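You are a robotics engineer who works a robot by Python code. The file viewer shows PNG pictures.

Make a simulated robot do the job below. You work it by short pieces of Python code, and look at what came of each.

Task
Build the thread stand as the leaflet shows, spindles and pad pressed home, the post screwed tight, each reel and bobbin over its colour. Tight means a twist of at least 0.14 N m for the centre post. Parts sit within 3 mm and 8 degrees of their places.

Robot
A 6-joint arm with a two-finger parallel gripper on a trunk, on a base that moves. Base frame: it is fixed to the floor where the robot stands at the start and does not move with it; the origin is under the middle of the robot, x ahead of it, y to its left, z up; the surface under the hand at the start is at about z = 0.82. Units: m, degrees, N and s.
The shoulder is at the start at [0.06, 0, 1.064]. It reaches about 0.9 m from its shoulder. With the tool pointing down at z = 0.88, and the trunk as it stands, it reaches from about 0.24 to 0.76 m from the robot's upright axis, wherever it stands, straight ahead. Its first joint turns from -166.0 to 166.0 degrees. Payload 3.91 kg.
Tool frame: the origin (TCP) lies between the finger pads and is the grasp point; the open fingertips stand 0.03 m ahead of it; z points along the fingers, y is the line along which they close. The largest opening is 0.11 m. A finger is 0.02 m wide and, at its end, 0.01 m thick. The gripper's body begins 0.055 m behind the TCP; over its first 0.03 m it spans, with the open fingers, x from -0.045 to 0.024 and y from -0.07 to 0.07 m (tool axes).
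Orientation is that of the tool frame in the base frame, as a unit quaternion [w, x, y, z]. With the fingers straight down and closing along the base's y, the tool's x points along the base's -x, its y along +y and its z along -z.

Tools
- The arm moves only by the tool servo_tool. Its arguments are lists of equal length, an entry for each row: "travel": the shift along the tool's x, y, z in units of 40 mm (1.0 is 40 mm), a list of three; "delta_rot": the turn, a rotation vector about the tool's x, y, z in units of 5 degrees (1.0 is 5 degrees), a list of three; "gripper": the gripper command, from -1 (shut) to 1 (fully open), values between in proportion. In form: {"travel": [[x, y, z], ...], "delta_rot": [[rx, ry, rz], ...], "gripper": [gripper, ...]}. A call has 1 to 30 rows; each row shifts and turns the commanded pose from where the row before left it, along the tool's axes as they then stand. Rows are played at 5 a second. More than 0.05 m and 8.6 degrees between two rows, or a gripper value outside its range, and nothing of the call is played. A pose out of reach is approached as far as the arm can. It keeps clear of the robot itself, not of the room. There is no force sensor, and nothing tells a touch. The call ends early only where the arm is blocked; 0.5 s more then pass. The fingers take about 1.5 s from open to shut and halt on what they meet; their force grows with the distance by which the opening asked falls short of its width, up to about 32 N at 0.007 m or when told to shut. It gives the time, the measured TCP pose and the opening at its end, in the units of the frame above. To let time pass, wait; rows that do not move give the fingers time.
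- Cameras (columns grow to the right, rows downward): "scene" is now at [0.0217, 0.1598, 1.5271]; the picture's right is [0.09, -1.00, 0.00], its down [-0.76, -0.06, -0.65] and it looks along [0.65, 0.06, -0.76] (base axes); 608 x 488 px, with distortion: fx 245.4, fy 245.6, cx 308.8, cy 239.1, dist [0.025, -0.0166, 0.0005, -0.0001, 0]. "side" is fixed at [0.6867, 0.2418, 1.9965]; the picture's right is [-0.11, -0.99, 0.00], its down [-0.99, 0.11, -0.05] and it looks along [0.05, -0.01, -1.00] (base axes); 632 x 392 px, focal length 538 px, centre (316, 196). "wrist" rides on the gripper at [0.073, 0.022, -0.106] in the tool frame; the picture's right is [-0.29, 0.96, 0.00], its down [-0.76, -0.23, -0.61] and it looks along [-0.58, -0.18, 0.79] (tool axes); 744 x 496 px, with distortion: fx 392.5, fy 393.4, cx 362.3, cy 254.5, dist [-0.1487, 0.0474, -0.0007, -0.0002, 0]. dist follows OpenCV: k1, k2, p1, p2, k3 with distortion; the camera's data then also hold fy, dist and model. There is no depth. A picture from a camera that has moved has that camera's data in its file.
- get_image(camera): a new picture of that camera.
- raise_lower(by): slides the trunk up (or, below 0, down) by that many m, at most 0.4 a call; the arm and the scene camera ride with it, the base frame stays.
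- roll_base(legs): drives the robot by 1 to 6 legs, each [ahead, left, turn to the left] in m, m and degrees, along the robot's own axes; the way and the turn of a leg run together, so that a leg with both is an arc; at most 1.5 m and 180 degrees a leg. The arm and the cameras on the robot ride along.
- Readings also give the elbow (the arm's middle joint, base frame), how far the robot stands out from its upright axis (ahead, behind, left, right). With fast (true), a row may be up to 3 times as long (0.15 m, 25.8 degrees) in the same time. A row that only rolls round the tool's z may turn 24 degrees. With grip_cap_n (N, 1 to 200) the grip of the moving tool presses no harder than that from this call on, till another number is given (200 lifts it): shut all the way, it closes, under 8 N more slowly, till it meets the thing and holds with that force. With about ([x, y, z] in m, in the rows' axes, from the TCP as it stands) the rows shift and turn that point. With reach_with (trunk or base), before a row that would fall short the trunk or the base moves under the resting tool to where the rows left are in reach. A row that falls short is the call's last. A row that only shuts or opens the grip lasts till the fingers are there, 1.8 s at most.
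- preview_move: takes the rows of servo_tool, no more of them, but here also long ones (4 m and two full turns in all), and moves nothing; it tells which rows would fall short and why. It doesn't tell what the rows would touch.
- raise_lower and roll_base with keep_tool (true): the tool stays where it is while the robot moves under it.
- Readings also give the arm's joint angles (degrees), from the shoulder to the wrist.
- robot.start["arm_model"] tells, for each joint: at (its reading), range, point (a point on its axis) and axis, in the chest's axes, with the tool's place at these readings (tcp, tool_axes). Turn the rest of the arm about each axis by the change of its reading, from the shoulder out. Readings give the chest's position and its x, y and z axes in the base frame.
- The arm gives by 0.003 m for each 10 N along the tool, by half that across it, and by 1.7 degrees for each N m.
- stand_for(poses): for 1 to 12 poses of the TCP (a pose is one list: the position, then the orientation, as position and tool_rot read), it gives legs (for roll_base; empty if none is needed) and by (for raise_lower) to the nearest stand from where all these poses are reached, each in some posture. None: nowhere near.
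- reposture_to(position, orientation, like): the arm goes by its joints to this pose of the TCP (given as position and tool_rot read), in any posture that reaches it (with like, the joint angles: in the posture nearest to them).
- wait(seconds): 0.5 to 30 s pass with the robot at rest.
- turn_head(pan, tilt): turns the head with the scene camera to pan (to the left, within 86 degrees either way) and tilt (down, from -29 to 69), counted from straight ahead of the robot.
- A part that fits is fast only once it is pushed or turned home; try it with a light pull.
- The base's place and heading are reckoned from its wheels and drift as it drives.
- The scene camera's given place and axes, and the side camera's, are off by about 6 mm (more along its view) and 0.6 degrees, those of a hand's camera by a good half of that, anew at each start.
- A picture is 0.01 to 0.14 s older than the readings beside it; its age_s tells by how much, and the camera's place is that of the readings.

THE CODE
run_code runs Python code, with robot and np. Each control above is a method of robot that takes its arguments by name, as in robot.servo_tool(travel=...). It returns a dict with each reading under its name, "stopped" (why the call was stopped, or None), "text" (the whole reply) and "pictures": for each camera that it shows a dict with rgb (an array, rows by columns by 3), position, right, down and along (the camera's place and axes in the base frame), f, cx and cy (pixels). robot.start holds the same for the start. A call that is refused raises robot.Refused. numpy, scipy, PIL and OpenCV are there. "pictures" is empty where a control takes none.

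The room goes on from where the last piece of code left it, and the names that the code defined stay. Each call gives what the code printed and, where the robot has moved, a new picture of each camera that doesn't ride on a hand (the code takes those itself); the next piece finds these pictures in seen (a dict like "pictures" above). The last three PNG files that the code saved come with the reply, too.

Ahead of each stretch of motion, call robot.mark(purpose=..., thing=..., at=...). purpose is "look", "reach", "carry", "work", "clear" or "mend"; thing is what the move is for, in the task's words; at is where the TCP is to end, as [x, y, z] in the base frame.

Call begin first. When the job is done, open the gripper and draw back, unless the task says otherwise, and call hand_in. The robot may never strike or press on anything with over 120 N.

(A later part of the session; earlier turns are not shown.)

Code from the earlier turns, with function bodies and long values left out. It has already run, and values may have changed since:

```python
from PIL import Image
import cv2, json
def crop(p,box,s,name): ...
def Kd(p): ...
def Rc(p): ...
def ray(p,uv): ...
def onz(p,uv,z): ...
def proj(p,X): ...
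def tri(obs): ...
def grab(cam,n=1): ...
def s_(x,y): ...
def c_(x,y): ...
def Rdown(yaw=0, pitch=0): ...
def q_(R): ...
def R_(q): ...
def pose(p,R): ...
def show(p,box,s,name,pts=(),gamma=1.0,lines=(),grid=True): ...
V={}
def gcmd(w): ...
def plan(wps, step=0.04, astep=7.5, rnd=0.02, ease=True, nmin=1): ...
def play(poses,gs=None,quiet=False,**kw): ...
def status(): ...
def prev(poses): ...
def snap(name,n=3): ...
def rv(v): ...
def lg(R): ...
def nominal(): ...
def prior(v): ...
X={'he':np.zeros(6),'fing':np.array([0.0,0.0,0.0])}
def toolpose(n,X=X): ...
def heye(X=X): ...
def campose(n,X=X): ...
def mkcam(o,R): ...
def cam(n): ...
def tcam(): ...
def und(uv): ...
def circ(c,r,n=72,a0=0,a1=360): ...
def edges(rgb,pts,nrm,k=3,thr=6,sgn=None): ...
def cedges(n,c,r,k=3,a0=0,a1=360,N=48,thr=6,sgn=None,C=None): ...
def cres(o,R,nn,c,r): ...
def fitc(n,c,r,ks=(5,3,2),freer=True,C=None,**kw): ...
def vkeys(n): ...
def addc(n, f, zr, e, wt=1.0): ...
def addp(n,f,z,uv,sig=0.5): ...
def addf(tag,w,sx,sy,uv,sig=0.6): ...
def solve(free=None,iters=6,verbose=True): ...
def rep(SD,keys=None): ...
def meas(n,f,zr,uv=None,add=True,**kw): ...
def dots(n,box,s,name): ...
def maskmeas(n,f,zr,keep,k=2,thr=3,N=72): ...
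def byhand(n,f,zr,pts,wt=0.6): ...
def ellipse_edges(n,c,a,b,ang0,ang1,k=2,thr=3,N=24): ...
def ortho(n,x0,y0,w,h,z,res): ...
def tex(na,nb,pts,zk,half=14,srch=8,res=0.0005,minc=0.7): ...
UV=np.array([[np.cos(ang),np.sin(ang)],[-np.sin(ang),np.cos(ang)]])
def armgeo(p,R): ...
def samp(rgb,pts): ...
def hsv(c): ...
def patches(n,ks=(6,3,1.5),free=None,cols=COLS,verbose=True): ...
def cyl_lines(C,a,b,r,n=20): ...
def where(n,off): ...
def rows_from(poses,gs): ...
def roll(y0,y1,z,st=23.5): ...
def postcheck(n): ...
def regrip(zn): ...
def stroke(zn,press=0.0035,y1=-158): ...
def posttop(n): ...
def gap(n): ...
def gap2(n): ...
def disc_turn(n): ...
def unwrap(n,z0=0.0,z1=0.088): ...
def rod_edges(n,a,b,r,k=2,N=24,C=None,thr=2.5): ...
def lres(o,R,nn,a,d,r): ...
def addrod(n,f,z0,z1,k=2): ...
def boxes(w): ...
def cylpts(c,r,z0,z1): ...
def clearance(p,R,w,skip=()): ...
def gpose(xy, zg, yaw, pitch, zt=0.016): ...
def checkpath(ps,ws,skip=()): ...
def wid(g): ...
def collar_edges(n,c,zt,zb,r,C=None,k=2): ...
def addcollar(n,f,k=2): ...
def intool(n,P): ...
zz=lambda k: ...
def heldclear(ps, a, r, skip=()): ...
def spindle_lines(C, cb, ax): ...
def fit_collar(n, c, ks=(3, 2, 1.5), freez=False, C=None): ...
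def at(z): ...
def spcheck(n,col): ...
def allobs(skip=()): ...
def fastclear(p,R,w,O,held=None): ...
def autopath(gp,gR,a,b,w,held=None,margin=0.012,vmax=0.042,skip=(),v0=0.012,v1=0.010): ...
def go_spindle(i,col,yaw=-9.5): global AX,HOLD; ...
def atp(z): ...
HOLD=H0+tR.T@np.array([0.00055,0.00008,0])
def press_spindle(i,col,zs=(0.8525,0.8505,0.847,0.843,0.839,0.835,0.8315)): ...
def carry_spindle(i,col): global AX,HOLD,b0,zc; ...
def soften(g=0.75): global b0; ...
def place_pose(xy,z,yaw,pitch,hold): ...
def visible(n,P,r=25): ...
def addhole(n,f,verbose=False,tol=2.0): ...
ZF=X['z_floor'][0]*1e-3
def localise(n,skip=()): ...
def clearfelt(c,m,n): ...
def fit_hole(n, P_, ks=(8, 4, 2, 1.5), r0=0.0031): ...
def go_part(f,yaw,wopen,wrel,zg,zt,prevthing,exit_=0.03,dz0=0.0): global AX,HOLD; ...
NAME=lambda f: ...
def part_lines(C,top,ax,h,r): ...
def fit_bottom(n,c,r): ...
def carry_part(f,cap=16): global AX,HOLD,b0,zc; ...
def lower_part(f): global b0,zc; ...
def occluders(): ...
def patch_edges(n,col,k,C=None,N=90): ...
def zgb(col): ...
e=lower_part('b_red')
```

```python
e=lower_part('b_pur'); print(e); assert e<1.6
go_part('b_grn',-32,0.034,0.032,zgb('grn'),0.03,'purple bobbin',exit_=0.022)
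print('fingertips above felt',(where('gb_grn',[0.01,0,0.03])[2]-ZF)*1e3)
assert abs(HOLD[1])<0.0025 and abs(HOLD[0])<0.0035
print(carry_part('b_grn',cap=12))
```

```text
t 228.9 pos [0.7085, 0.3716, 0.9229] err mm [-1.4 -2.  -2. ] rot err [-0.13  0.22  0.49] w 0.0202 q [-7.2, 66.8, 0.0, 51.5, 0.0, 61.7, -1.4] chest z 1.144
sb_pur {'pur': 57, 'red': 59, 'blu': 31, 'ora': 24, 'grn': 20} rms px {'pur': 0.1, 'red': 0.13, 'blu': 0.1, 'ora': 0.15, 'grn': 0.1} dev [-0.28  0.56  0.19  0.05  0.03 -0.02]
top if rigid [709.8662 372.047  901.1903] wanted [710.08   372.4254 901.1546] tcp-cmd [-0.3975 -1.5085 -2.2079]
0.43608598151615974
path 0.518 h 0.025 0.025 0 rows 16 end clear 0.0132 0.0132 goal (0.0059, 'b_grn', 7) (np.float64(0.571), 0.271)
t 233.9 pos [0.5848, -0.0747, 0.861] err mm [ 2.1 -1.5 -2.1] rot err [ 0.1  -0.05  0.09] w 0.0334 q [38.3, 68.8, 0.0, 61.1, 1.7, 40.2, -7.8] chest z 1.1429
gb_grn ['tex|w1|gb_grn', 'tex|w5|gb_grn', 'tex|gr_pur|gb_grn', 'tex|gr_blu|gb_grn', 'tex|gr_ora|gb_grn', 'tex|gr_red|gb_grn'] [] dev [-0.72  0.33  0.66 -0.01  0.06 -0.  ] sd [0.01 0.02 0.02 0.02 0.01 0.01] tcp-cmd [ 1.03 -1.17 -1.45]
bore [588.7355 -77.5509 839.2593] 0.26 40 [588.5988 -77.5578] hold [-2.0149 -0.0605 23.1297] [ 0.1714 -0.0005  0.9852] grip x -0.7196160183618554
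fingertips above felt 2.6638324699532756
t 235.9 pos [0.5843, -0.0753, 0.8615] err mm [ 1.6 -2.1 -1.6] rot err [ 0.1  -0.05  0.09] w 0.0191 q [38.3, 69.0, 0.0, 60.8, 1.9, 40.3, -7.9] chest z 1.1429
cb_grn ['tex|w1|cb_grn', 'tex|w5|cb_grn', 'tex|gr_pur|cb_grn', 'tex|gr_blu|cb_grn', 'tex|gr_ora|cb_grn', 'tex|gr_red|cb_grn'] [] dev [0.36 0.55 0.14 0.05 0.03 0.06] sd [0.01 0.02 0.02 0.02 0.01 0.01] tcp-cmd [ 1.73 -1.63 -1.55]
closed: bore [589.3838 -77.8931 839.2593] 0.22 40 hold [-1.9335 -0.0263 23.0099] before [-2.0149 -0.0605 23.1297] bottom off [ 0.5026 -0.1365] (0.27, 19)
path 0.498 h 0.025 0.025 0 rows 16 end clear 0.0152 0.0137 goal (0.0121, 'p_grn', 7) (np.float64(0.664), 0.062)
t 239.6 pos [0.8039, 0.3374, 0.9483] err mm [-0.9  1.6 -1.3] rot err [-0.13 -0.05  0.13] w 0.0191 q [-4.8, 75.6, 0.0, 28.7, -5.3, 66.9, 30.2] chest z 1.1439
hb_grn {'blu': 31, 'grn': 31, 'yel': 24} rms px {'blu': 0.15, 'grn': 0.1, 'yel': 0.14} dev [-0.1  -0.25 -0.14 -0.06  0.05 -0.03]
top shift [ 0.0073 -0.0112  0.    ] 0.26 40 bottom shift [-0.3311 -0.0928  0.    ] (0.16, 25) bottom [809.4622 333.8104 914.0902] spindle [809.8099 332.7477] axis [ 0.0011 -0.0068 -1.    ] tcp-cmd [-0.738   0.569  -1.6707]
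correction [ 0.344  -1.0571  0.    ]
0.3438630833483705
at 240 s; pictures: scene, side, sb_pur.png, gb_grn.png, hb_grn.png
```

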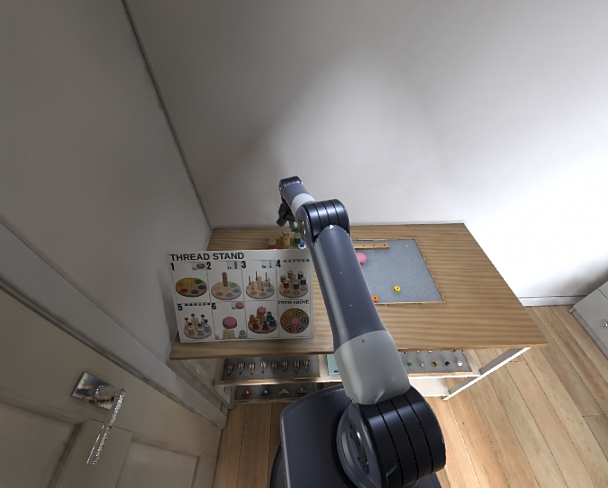

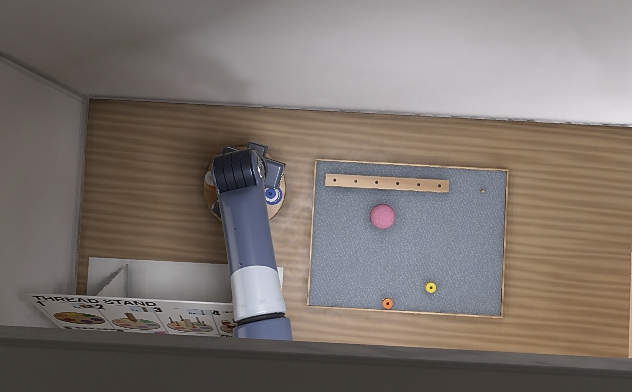

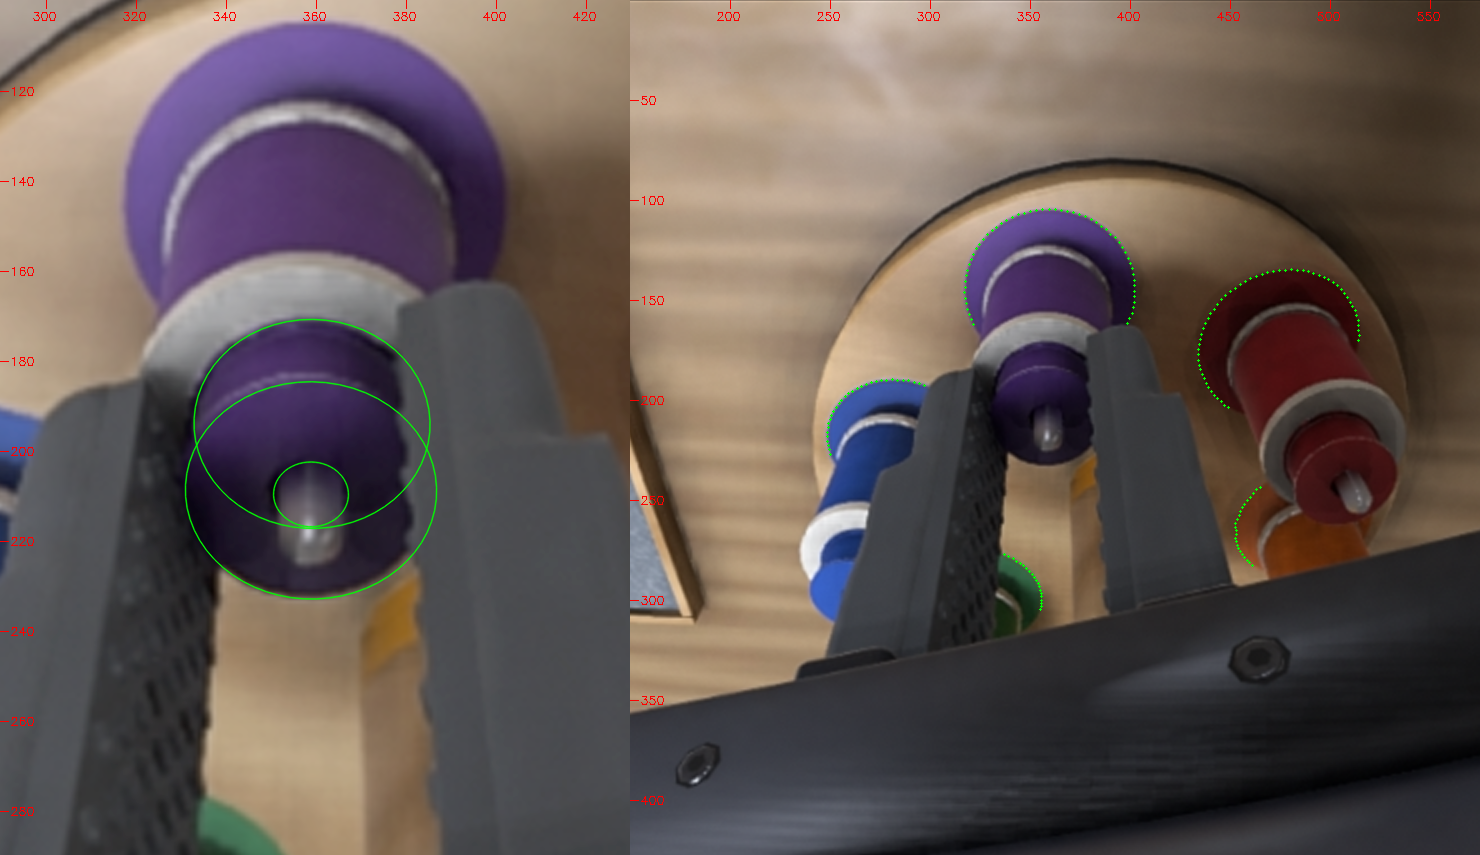

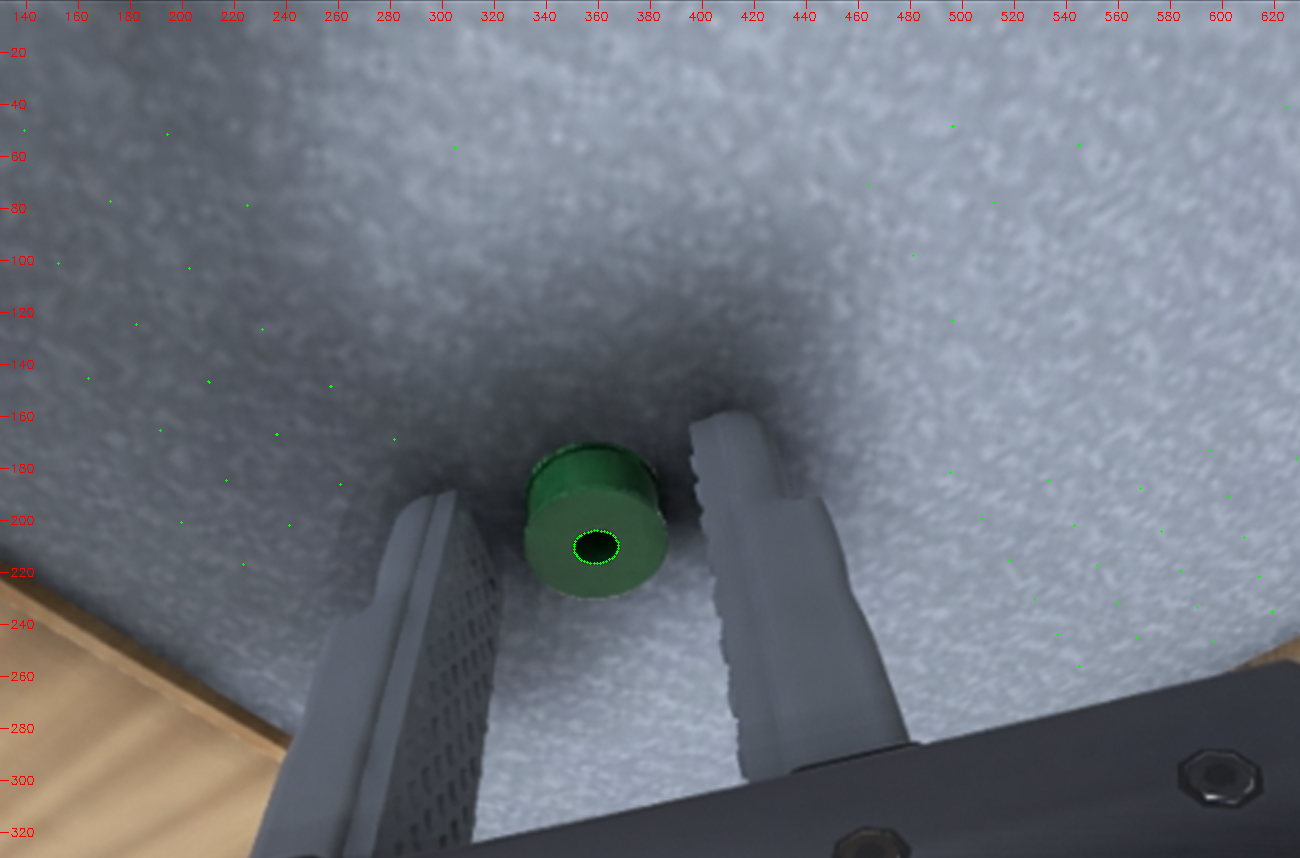

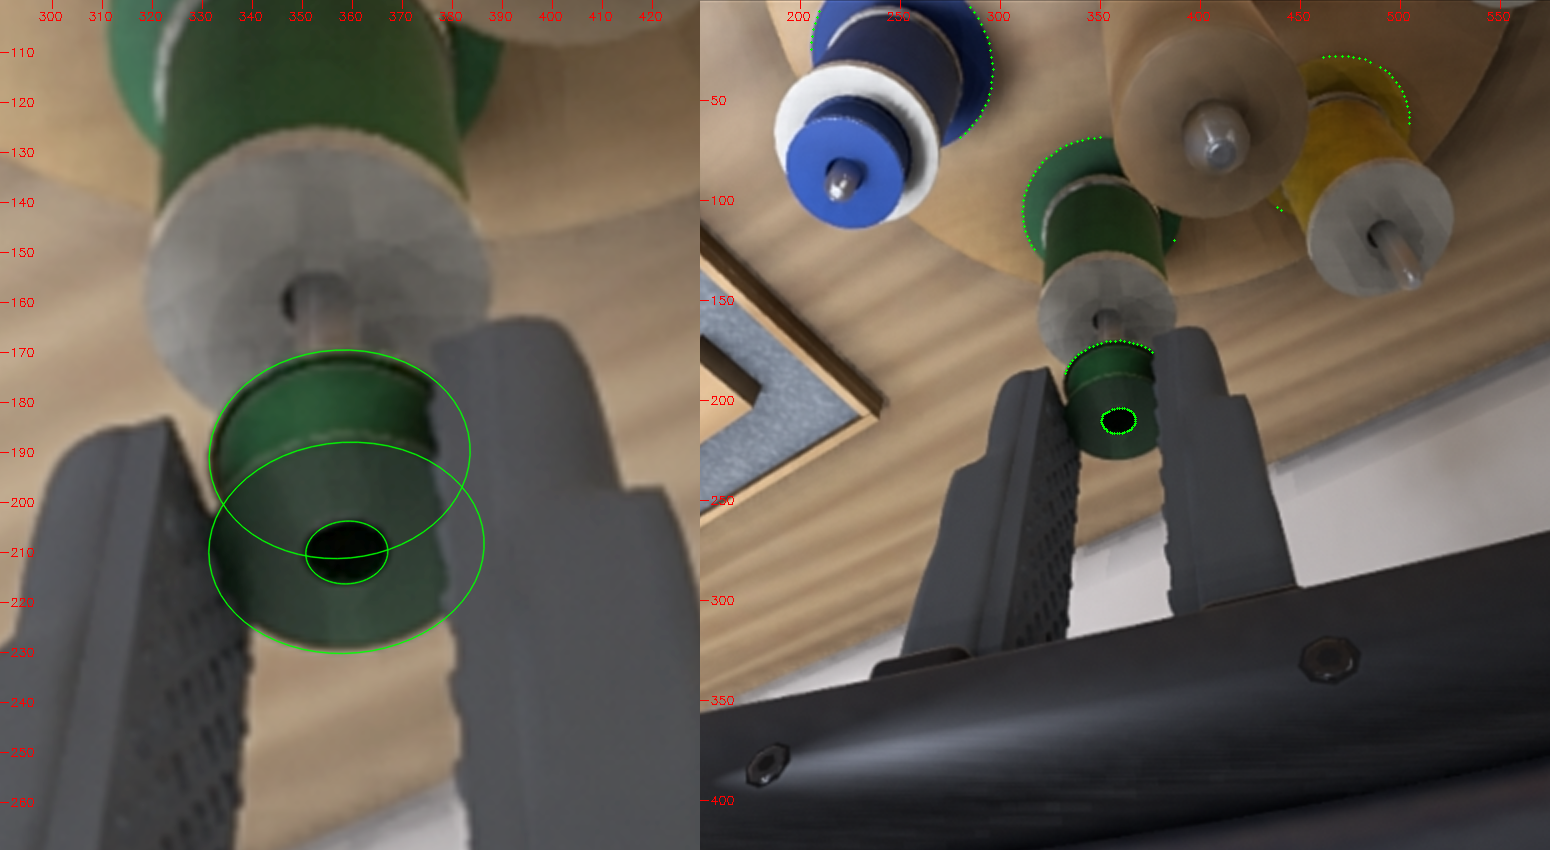

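```python
soften(0.8); e=lower_part('b_grn'); print(e); assert e<1.6
go_part('b_yel',-30,0.034,0.032,zgb('yel')-0.0003,0.03,'green bobbin',exit_=0.022)
print('fingertips above felt',(where('gb_yel',[0.01,0,0.03])[2]-ZF)*1e3)
assert abs(HOLD[1])<0.0025 and abs(HOLD[0]+0.001)<0.0035
print(carry_part('b_yel',cap=12))
```

```text
t 241.7 pos [0.8045, 0.3351, 0.9251] err mm [-0.6  0.1 -0.5] rot err [-0.38 -0.13  0.09] w 0.0191 q [-4.7, 77.6, 0.0, 28.9, -5.6, 64.6, 30.3] chest z 1.1439
sb_grn {'blu': 39, 'grn': 31, 'yel': 22} rms px {'blu': 0.12, 'grn': 0.1, 'yel': 0.1} dev [-0.3   0.07 -0.14 -0.01  0.02 -0.05]
top if rigid [809.5325 332.1569 901.7849] wanted [809.8099 332.7477 901.1546] tcp-cmd [-0.9343 -0.347  -1.554 ]
0.9072926083315178
path 0.492 h 0.025 0.025 0 rows 15 end clear 0.0132 0.0132 goal (0.0059, 'b_yel', 7) (np.float64(0.437), 0.236)
t 246.3 pos [0.5064, 0.0153, 0.861] err mm [ 1.4 -0.7 -2.2] rot err [0.09 0.17 0.52] w 0.0335 q [36.0, 57.4, 0.0, 92.8, 7.6, 14.2, -13.8] chest z 1.1438
gb_yel ['tex|w0|gb_yel', 'tex|gr_pur|gb_yel', 'tex|gr_blu|gb_yel', 'tex|gr_ora|gb_yel'] [] dev [ 0.54  0.12  0.27 -0.03 -0.06 -0.05] sd [0.01 0.02 0.02 0.02 0.01 0.01] tcp-cmd [ 1.57 -0.99 -2.01]
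bore [513.751   10.2557 839.2593] 0.25 40 [513.6852  10.2716] hold [-2.2578 -0.6254 23.4021] [ 0.2733 -0.0006  0.9619] grip x -0.38934367198669706
fingertips above felt 1.7953578459752872
t 249.0 pos [0.5066, 0.0152, 0.8608] err mm [ 1.6 -0.8 -2.4] rot err [-0.25  0.14  0.37] w 0.0198 q [35.9, 57.4, 0.0, 92.9, 6.5, 13.8, -12.6] chest z 1.1438
cb_yel ['tex|w0|cb_yel', 'tex|gr_pur|cb_yel', 'tex|gr_blu|cb_yel', 'tex|gr_ora|cb_yel'] [] dev [ 0.16 -0.71  0.41  0.   -0.11 -0.04] sd [0.01 0.02 0.02 0.02 0.01 0.01] tcp-cmd [ 1.8  -1.12 -2.22]
closed: bore [513.5571  10.8906 839.2593] 0.2 40 hold [-1.5256 -0.0562 23.0041] before [-2.2578 -0.6254 23.4021] bottom off [-0.2224 -0.0555] (0.17, 23)
path 0.534 h 0.025 0.06 0.02 rows 17 end clear 0.0152 0.0137 goal (0.0118, 'p_yel', 7) (np.float64(0.665), 0.056)
t 252.9 pos [0.8248, 0.3894, 0.9473] err mm [-0.5 -0.5 -1.6] rot err [0.12 0.11 0.12] w 0.0198 q [-7.4, 76.6, 0.0, 27.9, 0.5, 59.5, -1.2] chest z 1.1441
hb_yel {'ora': 15, 'grn': 31, 'yel': 30} rms px {'ora': 0.2, 'grn': 0.09, 'yel': 0.14} dev [ 0.26 -0.07 -0.81 -0.01 -0.01  0.01]
top shift [0.0848 0.0016 0.    ] 0.18 40 bottom shift [0.8266 0.1196 0.    ] (0.27, 26) bottom [833.4843 390.601  913.0376] spindle [832.6603 390.3474] axis [-0.0026  0.0061 -1.    ] tcp-cmd [ 0.4605 -0.4428 -2.7118]
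correction [-0.8663 -0.2544  0.    ]
0.8351661085084464
at 253 s; pictures: scene, side, sb_grn.png, gb_yel.png, hb_yel.png
```

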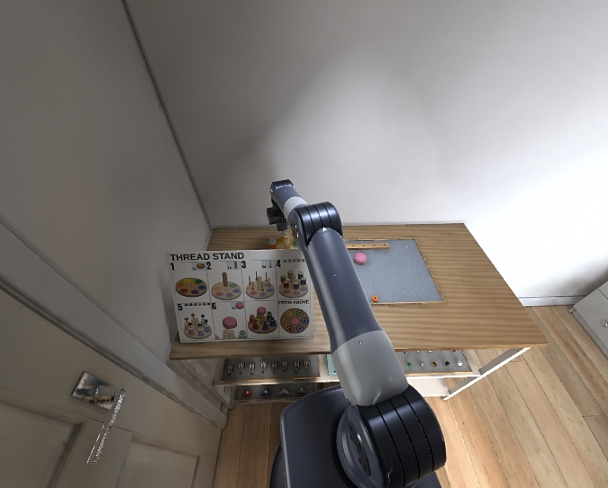

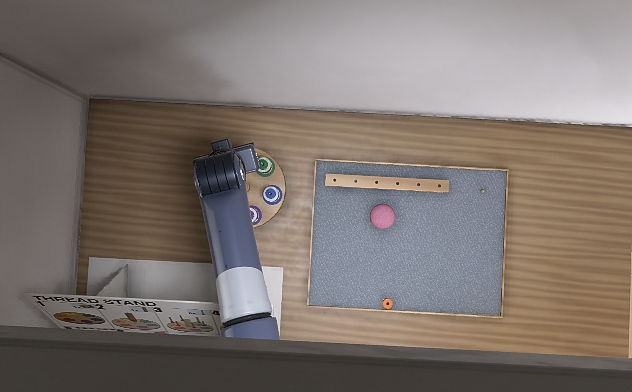

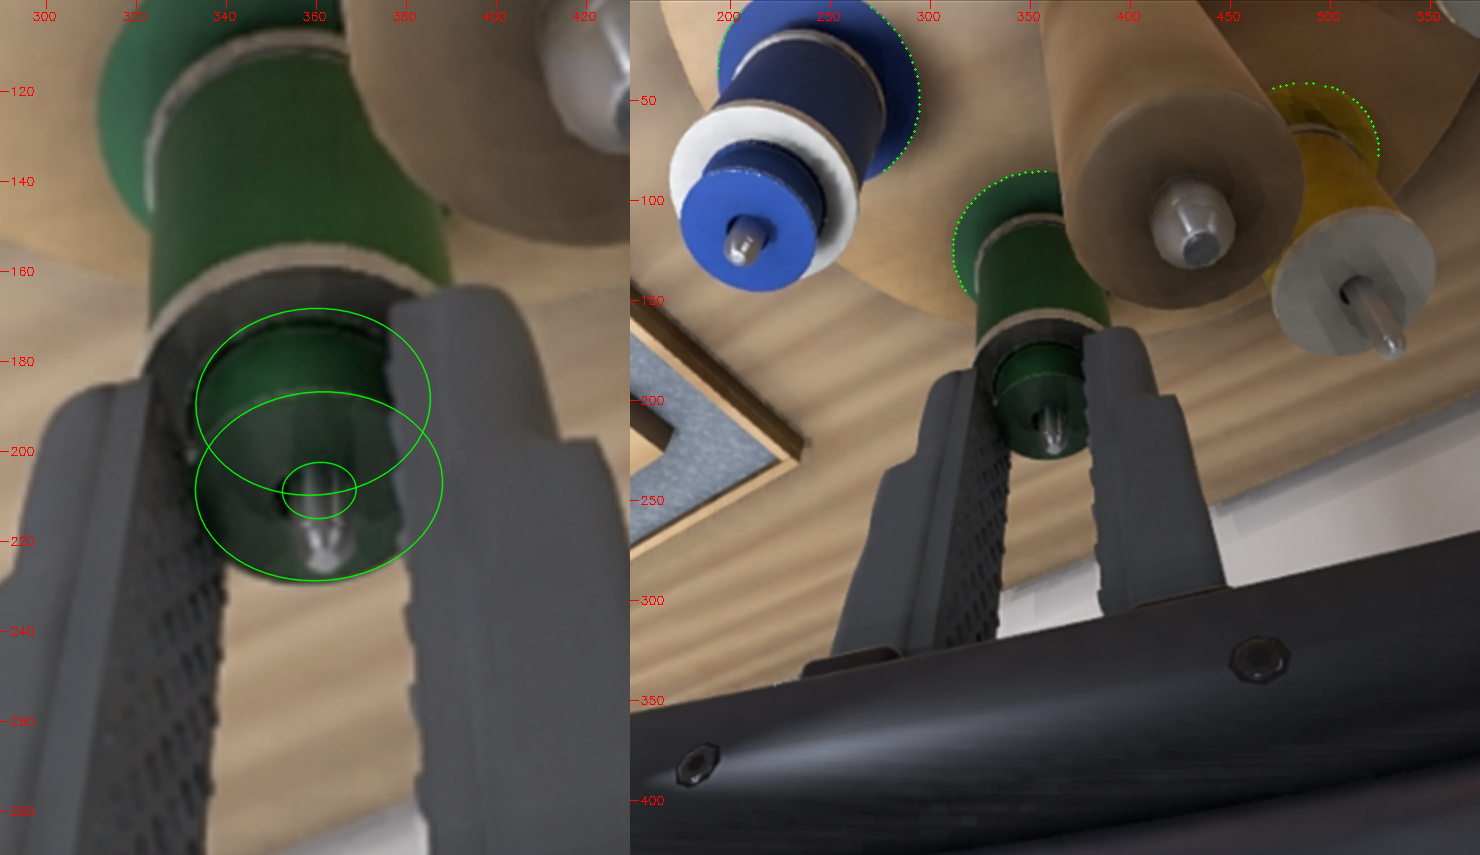

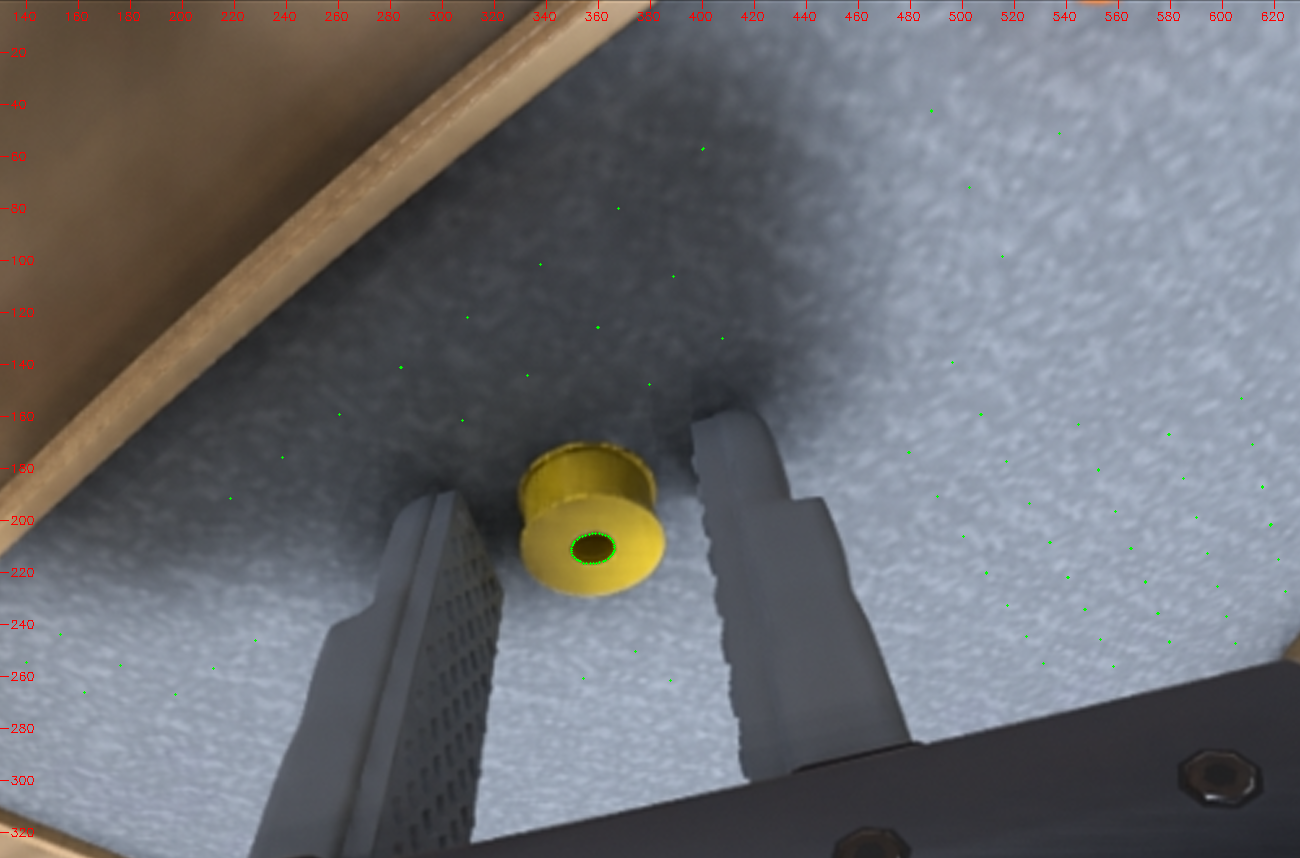

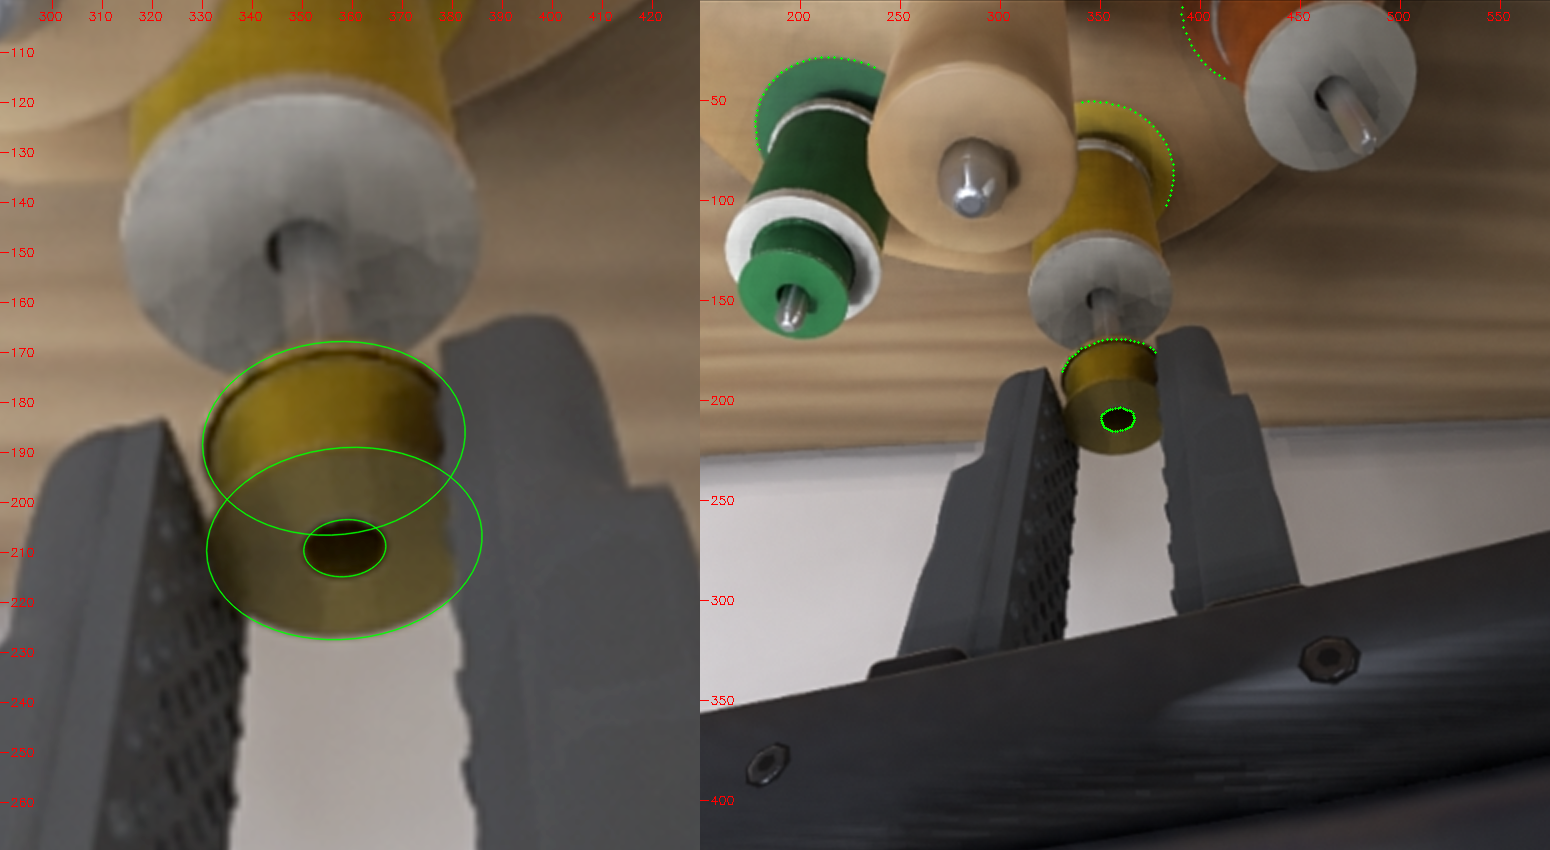

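```python
soften(0.85); e=lower_part('b_yel'); print(e); assert e<1.6
X['b_ora']=X['b_ora']+1.3*UV[0]
go_part('b_ora',-9.5,0.034,0.032,zgb('ora'),0.03,'yellow bobbin',exit_=0.022)
print('fingertips above felt',(where('gb_ora',[0.01,0,0.03])[2]-ZF)*1e3)
```

```text
t 254.5 pos [0.8241, 0.3897, 0.9236] err mm [-0.6  0.  -2.5] rot err [-0.25  0.08  0.3 ] w 0.0198 q [-7.5, 78.4, 0.0, 28.2, 0.0, 57.4, -1.0] chest z 1.1441
sb_yel {'blu': 8, 'ora': 22, 'grn': 31, 'yel': 30} rms px {'blu': 0.12, 'ora': 0.18, 'grn': 0.12, 'yel': 0.17} dev [ 0.18 -0.64 -0.93 -0.04 -0.01 -0.06]
top if rigid [832.4335 390.4067 901.5794] wanted [832.6603 390.3474 901.1546] tcp-cmd [ 0.0471 -0.192  -2.7767]
0.48516847444907935
path 0.529 h 0.11 0.04 0.02 rows 16 end clear 0.0132 0.0132 goal (0.0035, 'rim', 4) (np.float64(0.391), 0.182)
t 259.9 pos [0.4853, 0.1066, 0.8616] err mm [ 0.5 -1.8 -1.6] rot err [ 0.09 -0.06  0.17] w 0.0332 q [28.6, 53.9, 0.0, 102.3, 16.1, 13.7, -34.6] chest z 1.1444
gb_ora ['tex|w0|gb_ora', 'tex|gr_blu|gb_ora'] [] dev [ 0.22 -0.26  0.4  -0.02 -0.13  0.01] sd [0.04 0.05 0.04 0.03 0.05 0.02] tcp-cmd [ 0.82 -2.41 -1.92]
bore [490.7244 105.9223 839.2593] 0.24 40 [491.927  105.8808] hold [-0.706   0.7017 22.6069] [ 0.1934 -0.0018  0.9811] grip x 0.7223328158598915
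fingertips above felt 2.166482670857728
at 260 s; pictures: scene, side, sb_yel.png, gb_ora.png
```

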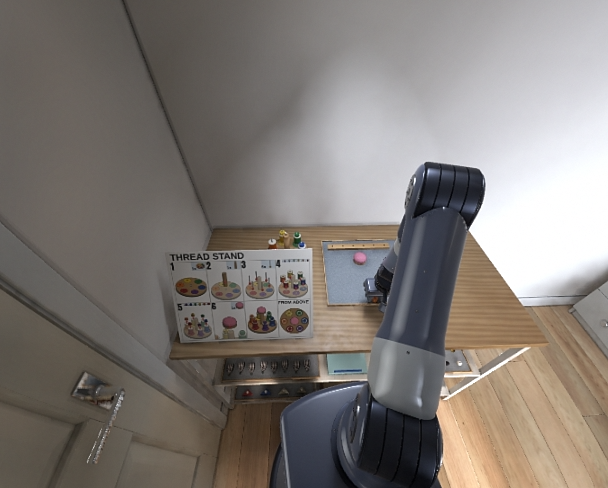

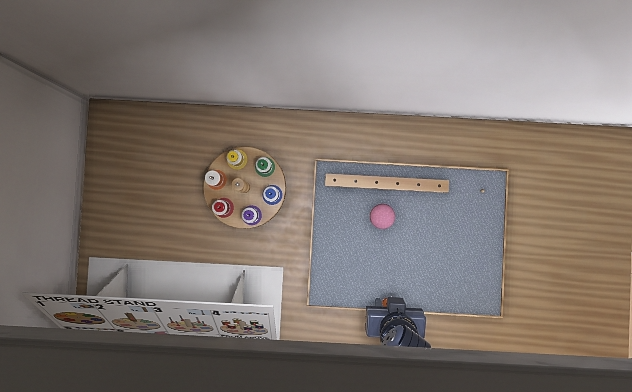

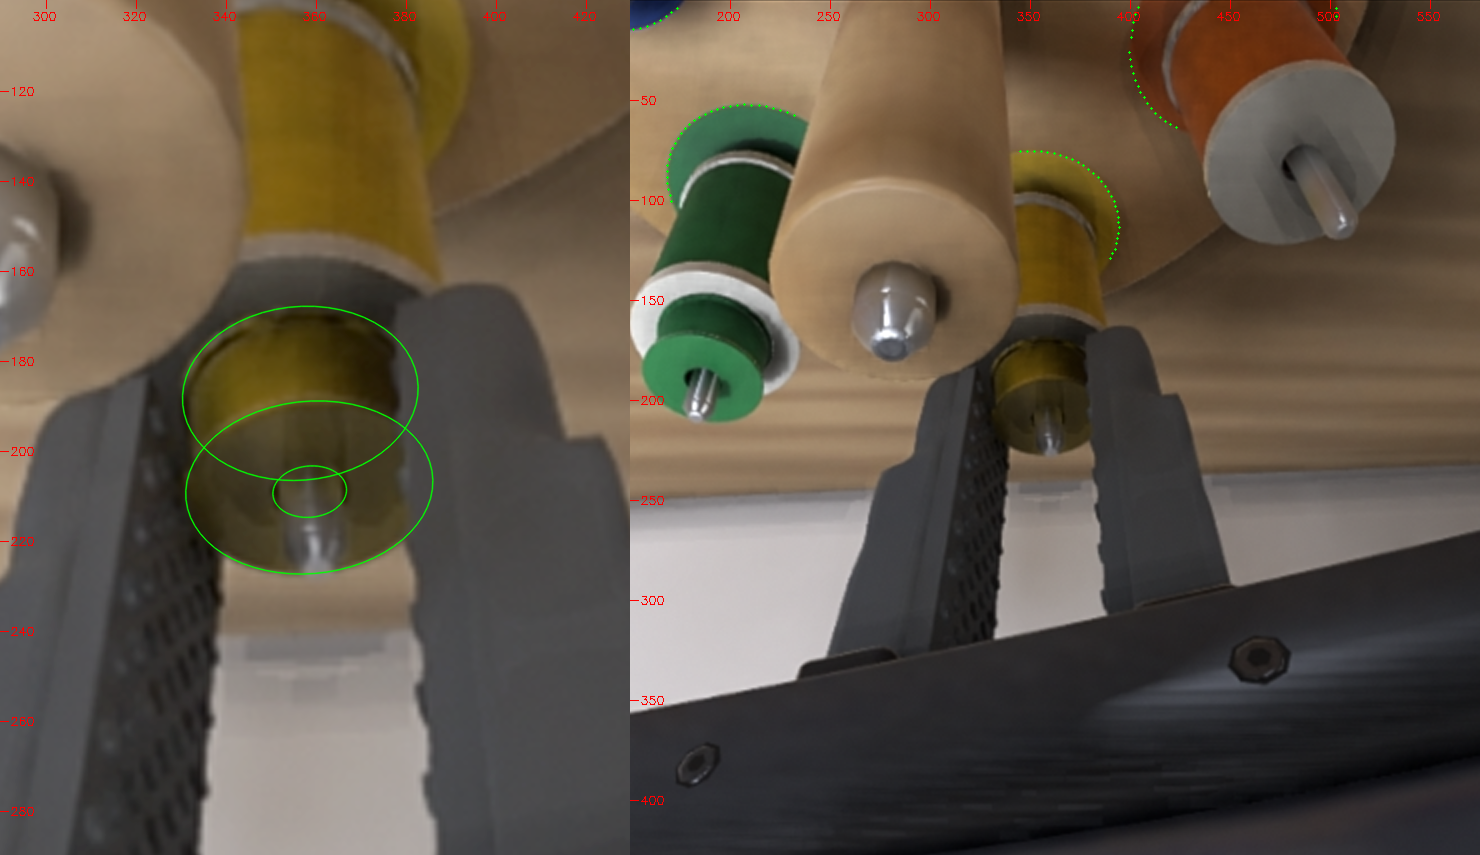

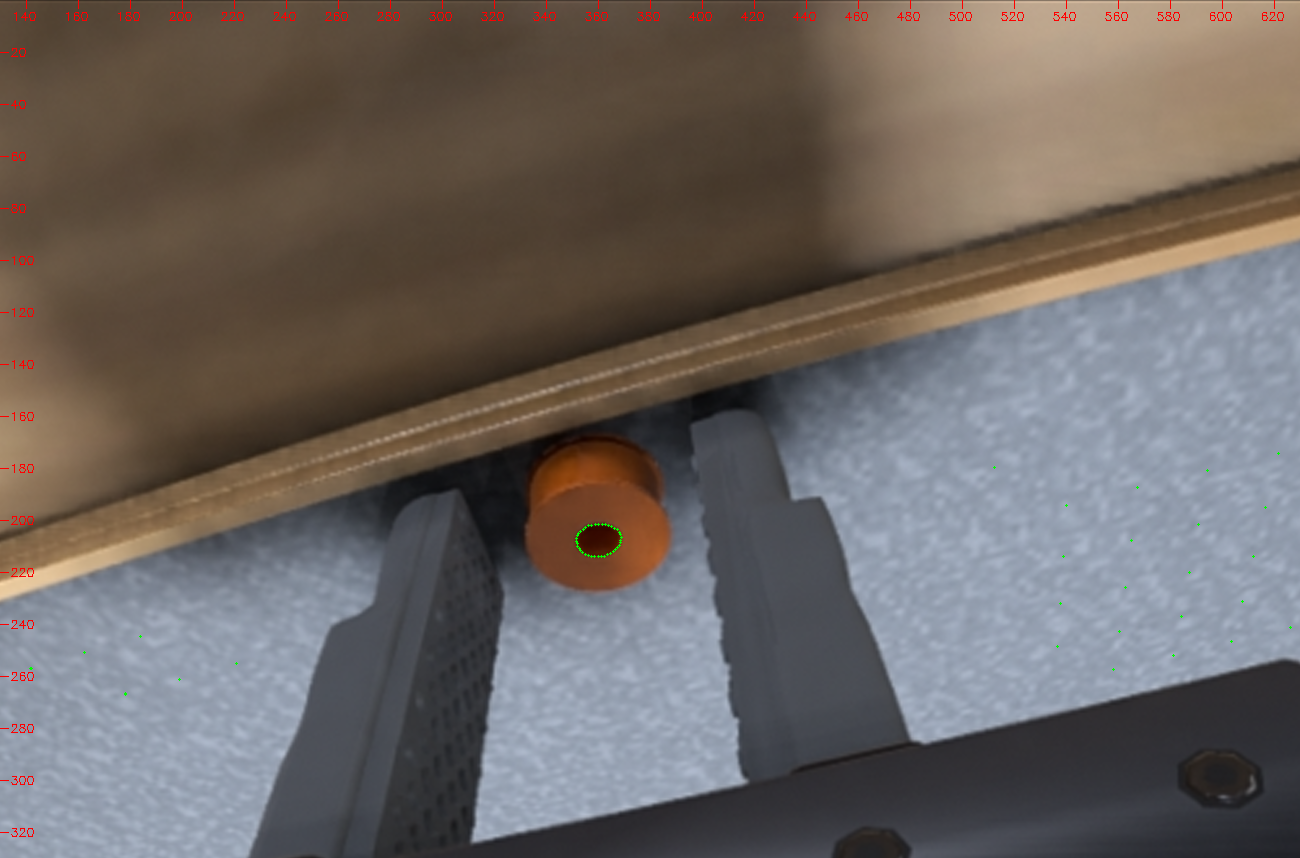

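```python
print(carry_part('b_ora',cap=12))
ims=[]
for n in ['w1','a1','gr_pur','gr_grn','gr_yel','w4']:
    C=cam(n); P_=np.r_[X['pad']*1e-3,ZF+0.008]; u=proj(C,P_); s=np.linalg.norm(proj(C,circ(P_,0.03))-u,axis=1).max()*1.15
    L=[proj(C,circ(np.r_[X['pad']*1e-3,z],0.025)) for z in(ZF,ZF+0.01)]
    im=show(V[n],(u[0]-s,u[1]-s,u[0]+s,u[1]+s),250/s,None,lines=L,gamma=0.7,grid=False); ims.append(cv2.resize(im,(500,500)))
Image.fromarray(np.vstack([np.hstack(ims[:3]),np.hstack(ims[3:])])).save('pad.png')
```

```text
t 262.6 pos [0.4855, 0.107, 0.8618] err mm [ 0.7 -1.4 -1.4] rot err [-0.03 -0.05  0.16] w 0.019 q [28.5, 53.9, 0.0, 102.3, 15.4, 13.9, -34.0] chest z 1.1444
cb_ora ['tex|w0|cb_ora', 'tex|gr_blu|cb_ora'] [] dev [ 0.36 -0.35 -0.2  -0.03 -0.05  0.1 ] sd [0.04 0.05 0.04 0.03 0.05 0.02] tcp-cmd [ 1.09 -1.94 -1.8 ]
closed: bore [490.8218 105.6847 839.2593] 0.26 39 hold [-0.6808 -0.0076 22.716 ] before [-0.706   0.7017 22.6069] bottom off [ 1.3318 -0.4904] (0.33, 25)
path 0.515 h 0.04 0.11 0.02 rows 16 end clear 0.0074 0.0138 goal (0.0121, 'p_ora', 7) (np.float64(0.659), 0.061)
t 266.8 pos [0.7897, 0.4371, 0.9463] err mm [-0.9  0.4 -3.1] rot err [-0.34 -0.06  0.17] w 0.019 q [-10.4, 74.7, 0.0, 31.2, 4.9, 64.3, -26.8] chest z 1.1439
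hb_ora {'ora': 59, 'grn': 36, 'yel': 29} rms px {'ora': 0.13, 'grn': 0.1, 'yel': 0.12} dev [-0.55  0.29 -0.28  0.03  0.03  0.  ]
top shift [ 0.0157 -0.0381  0.    ] 0.26 40 bottom shift [-1.2179 -0.5015  0.    ] (0.44, 19) bottom [793.8387 439.8407 912.0617] spindle [794.2856 438.9632] axis [-0.0015 -0.0058 -1.    ] tcp-cmd [-0.791   0.4265 -3.6739]
correction [ 0.4391 -0.8585  0.    ]
1.3171032512629748
at 267 s; pictures: scene, side, hb_ora.png, pad.png
```

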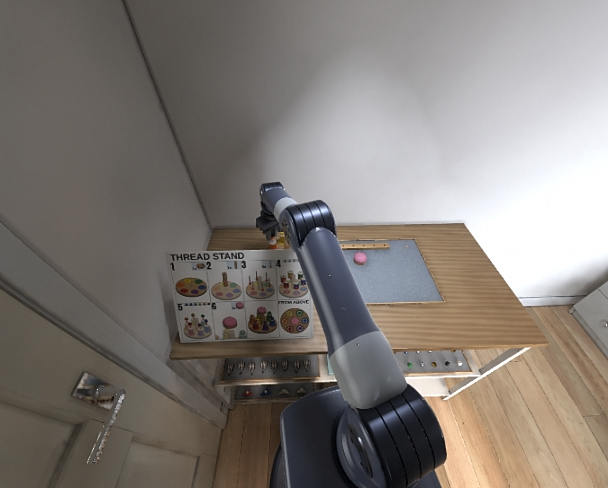

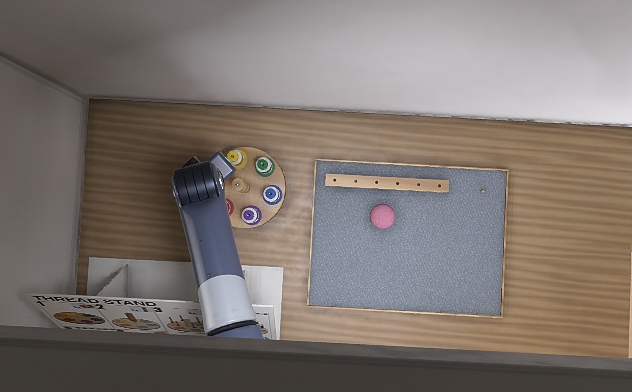

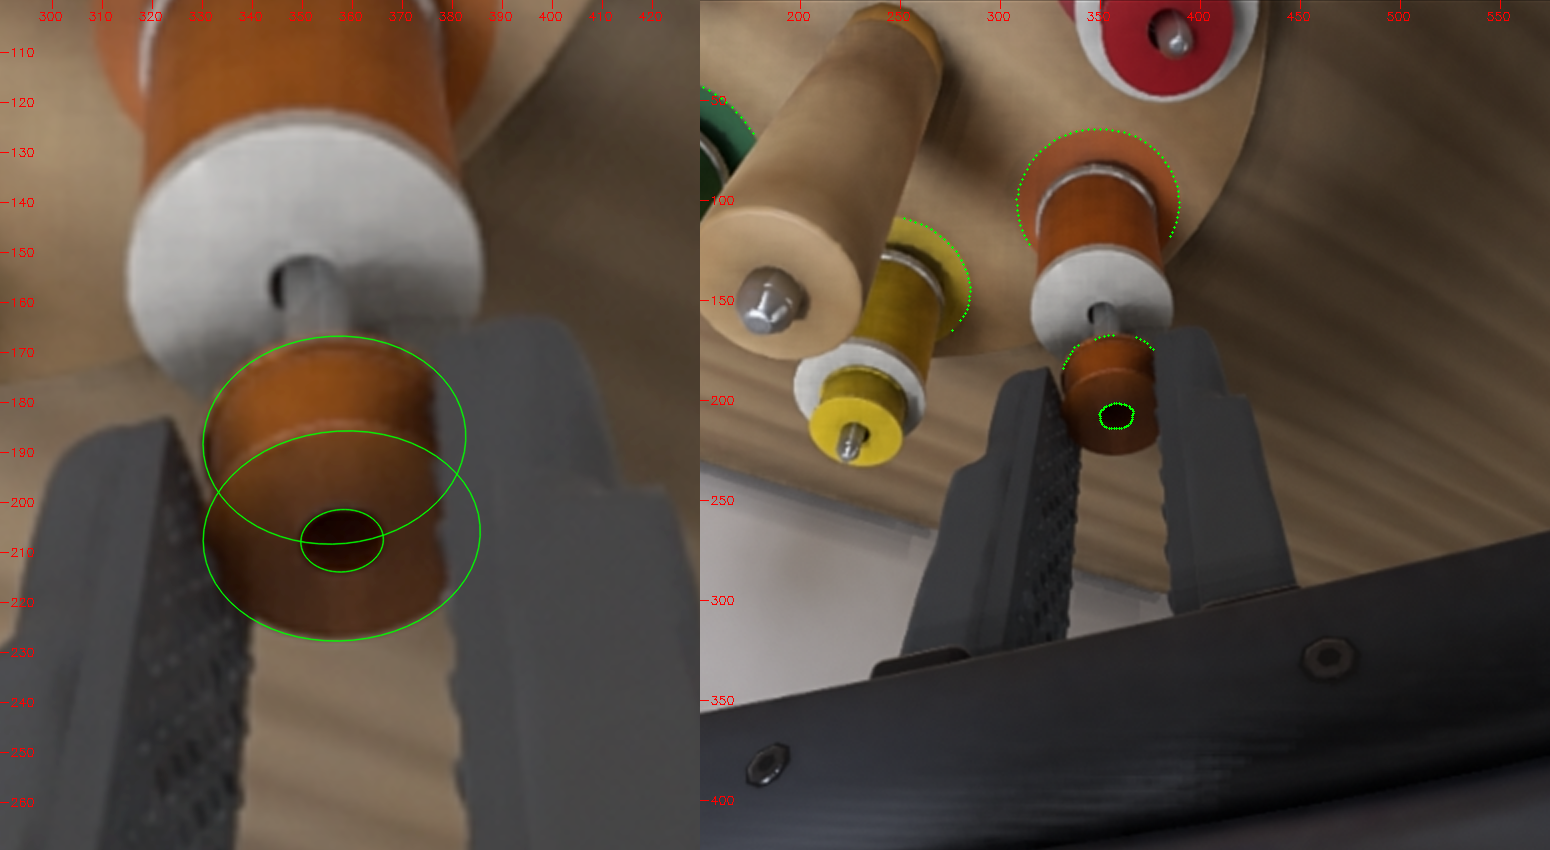

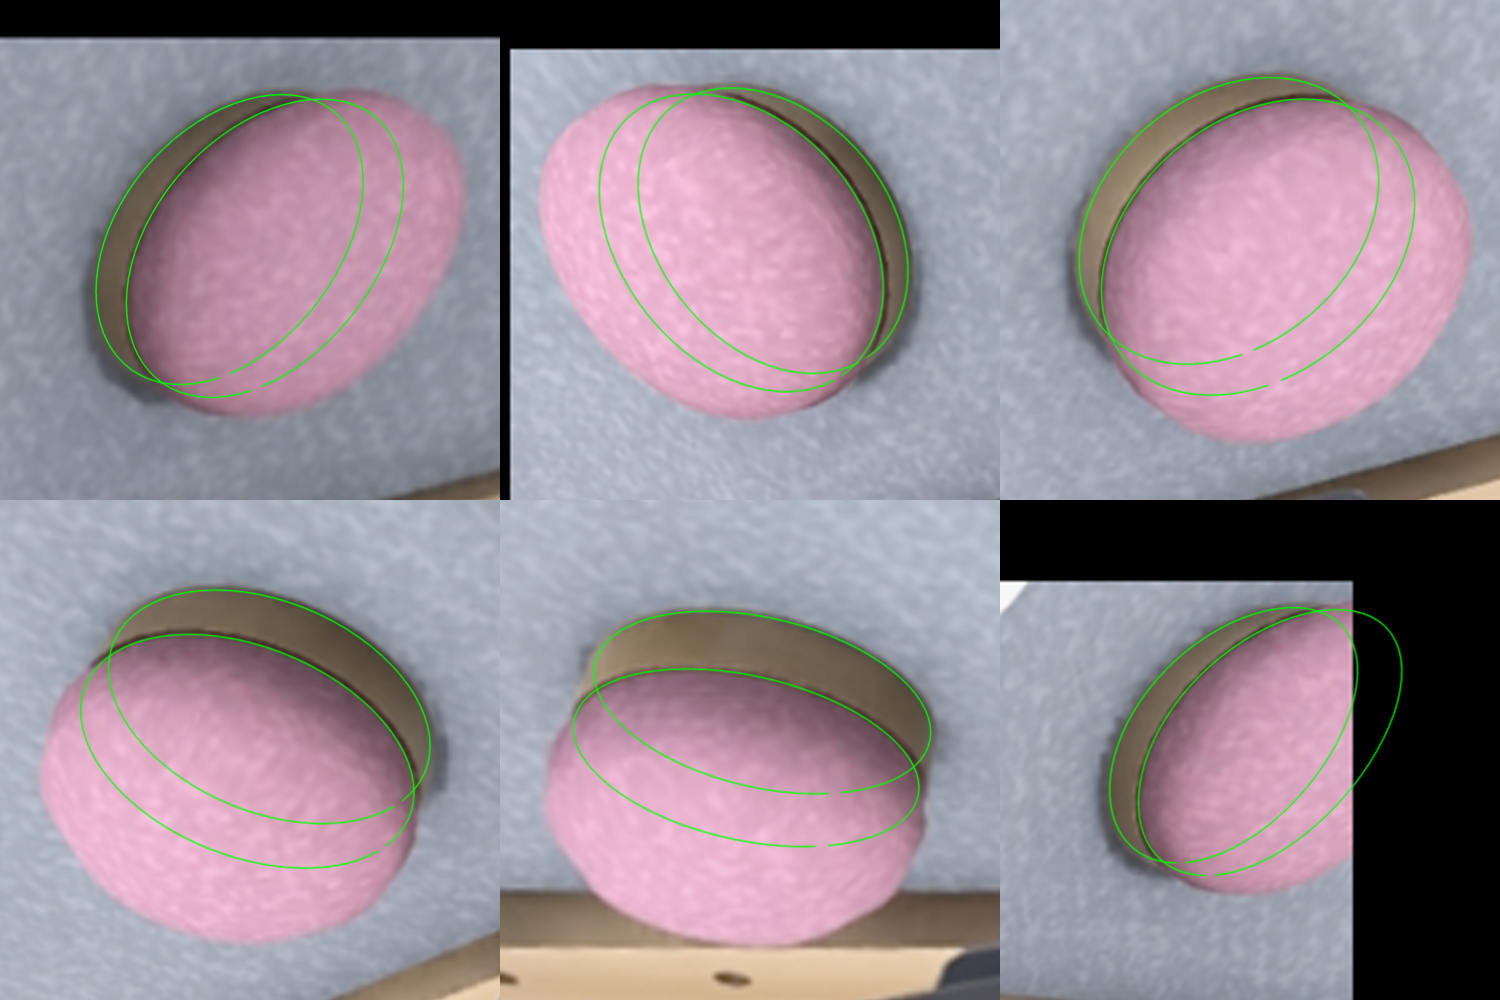

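```python
soften(0.85); e=lower_part('b_ora'); print(e)
```

```text
t 269.0 pos [0.7899, 0.4358, 0.9255] err mm [-1.  -0.3 -2. ] rot err [-0.31  0.19  0.29] w 0.019 q [-10.3, 76.6, 0.0, 30.9, 4.9, 62.8, -27.0] chest z 1.1439
sb_ora {'blu': 9, 'ora': 58, 'grn': 36, 'yel': 31} rms px {'blu': 0.13, 'ora': 0.13, 'grn': 0.12, 'yel': 0.12} dev [ 0.01  0.19  0.21 -0.02  0.03 -0.03]
top if rigid [793.9233 438.3634 902.7637] wanted [794.2856 438.9632 901.1546] tcp-cmd [-0.9822 -0.4231 -2.5459]
1.7550337612461797
at 269 s; pictures: scene, side, sb_ora.png
```

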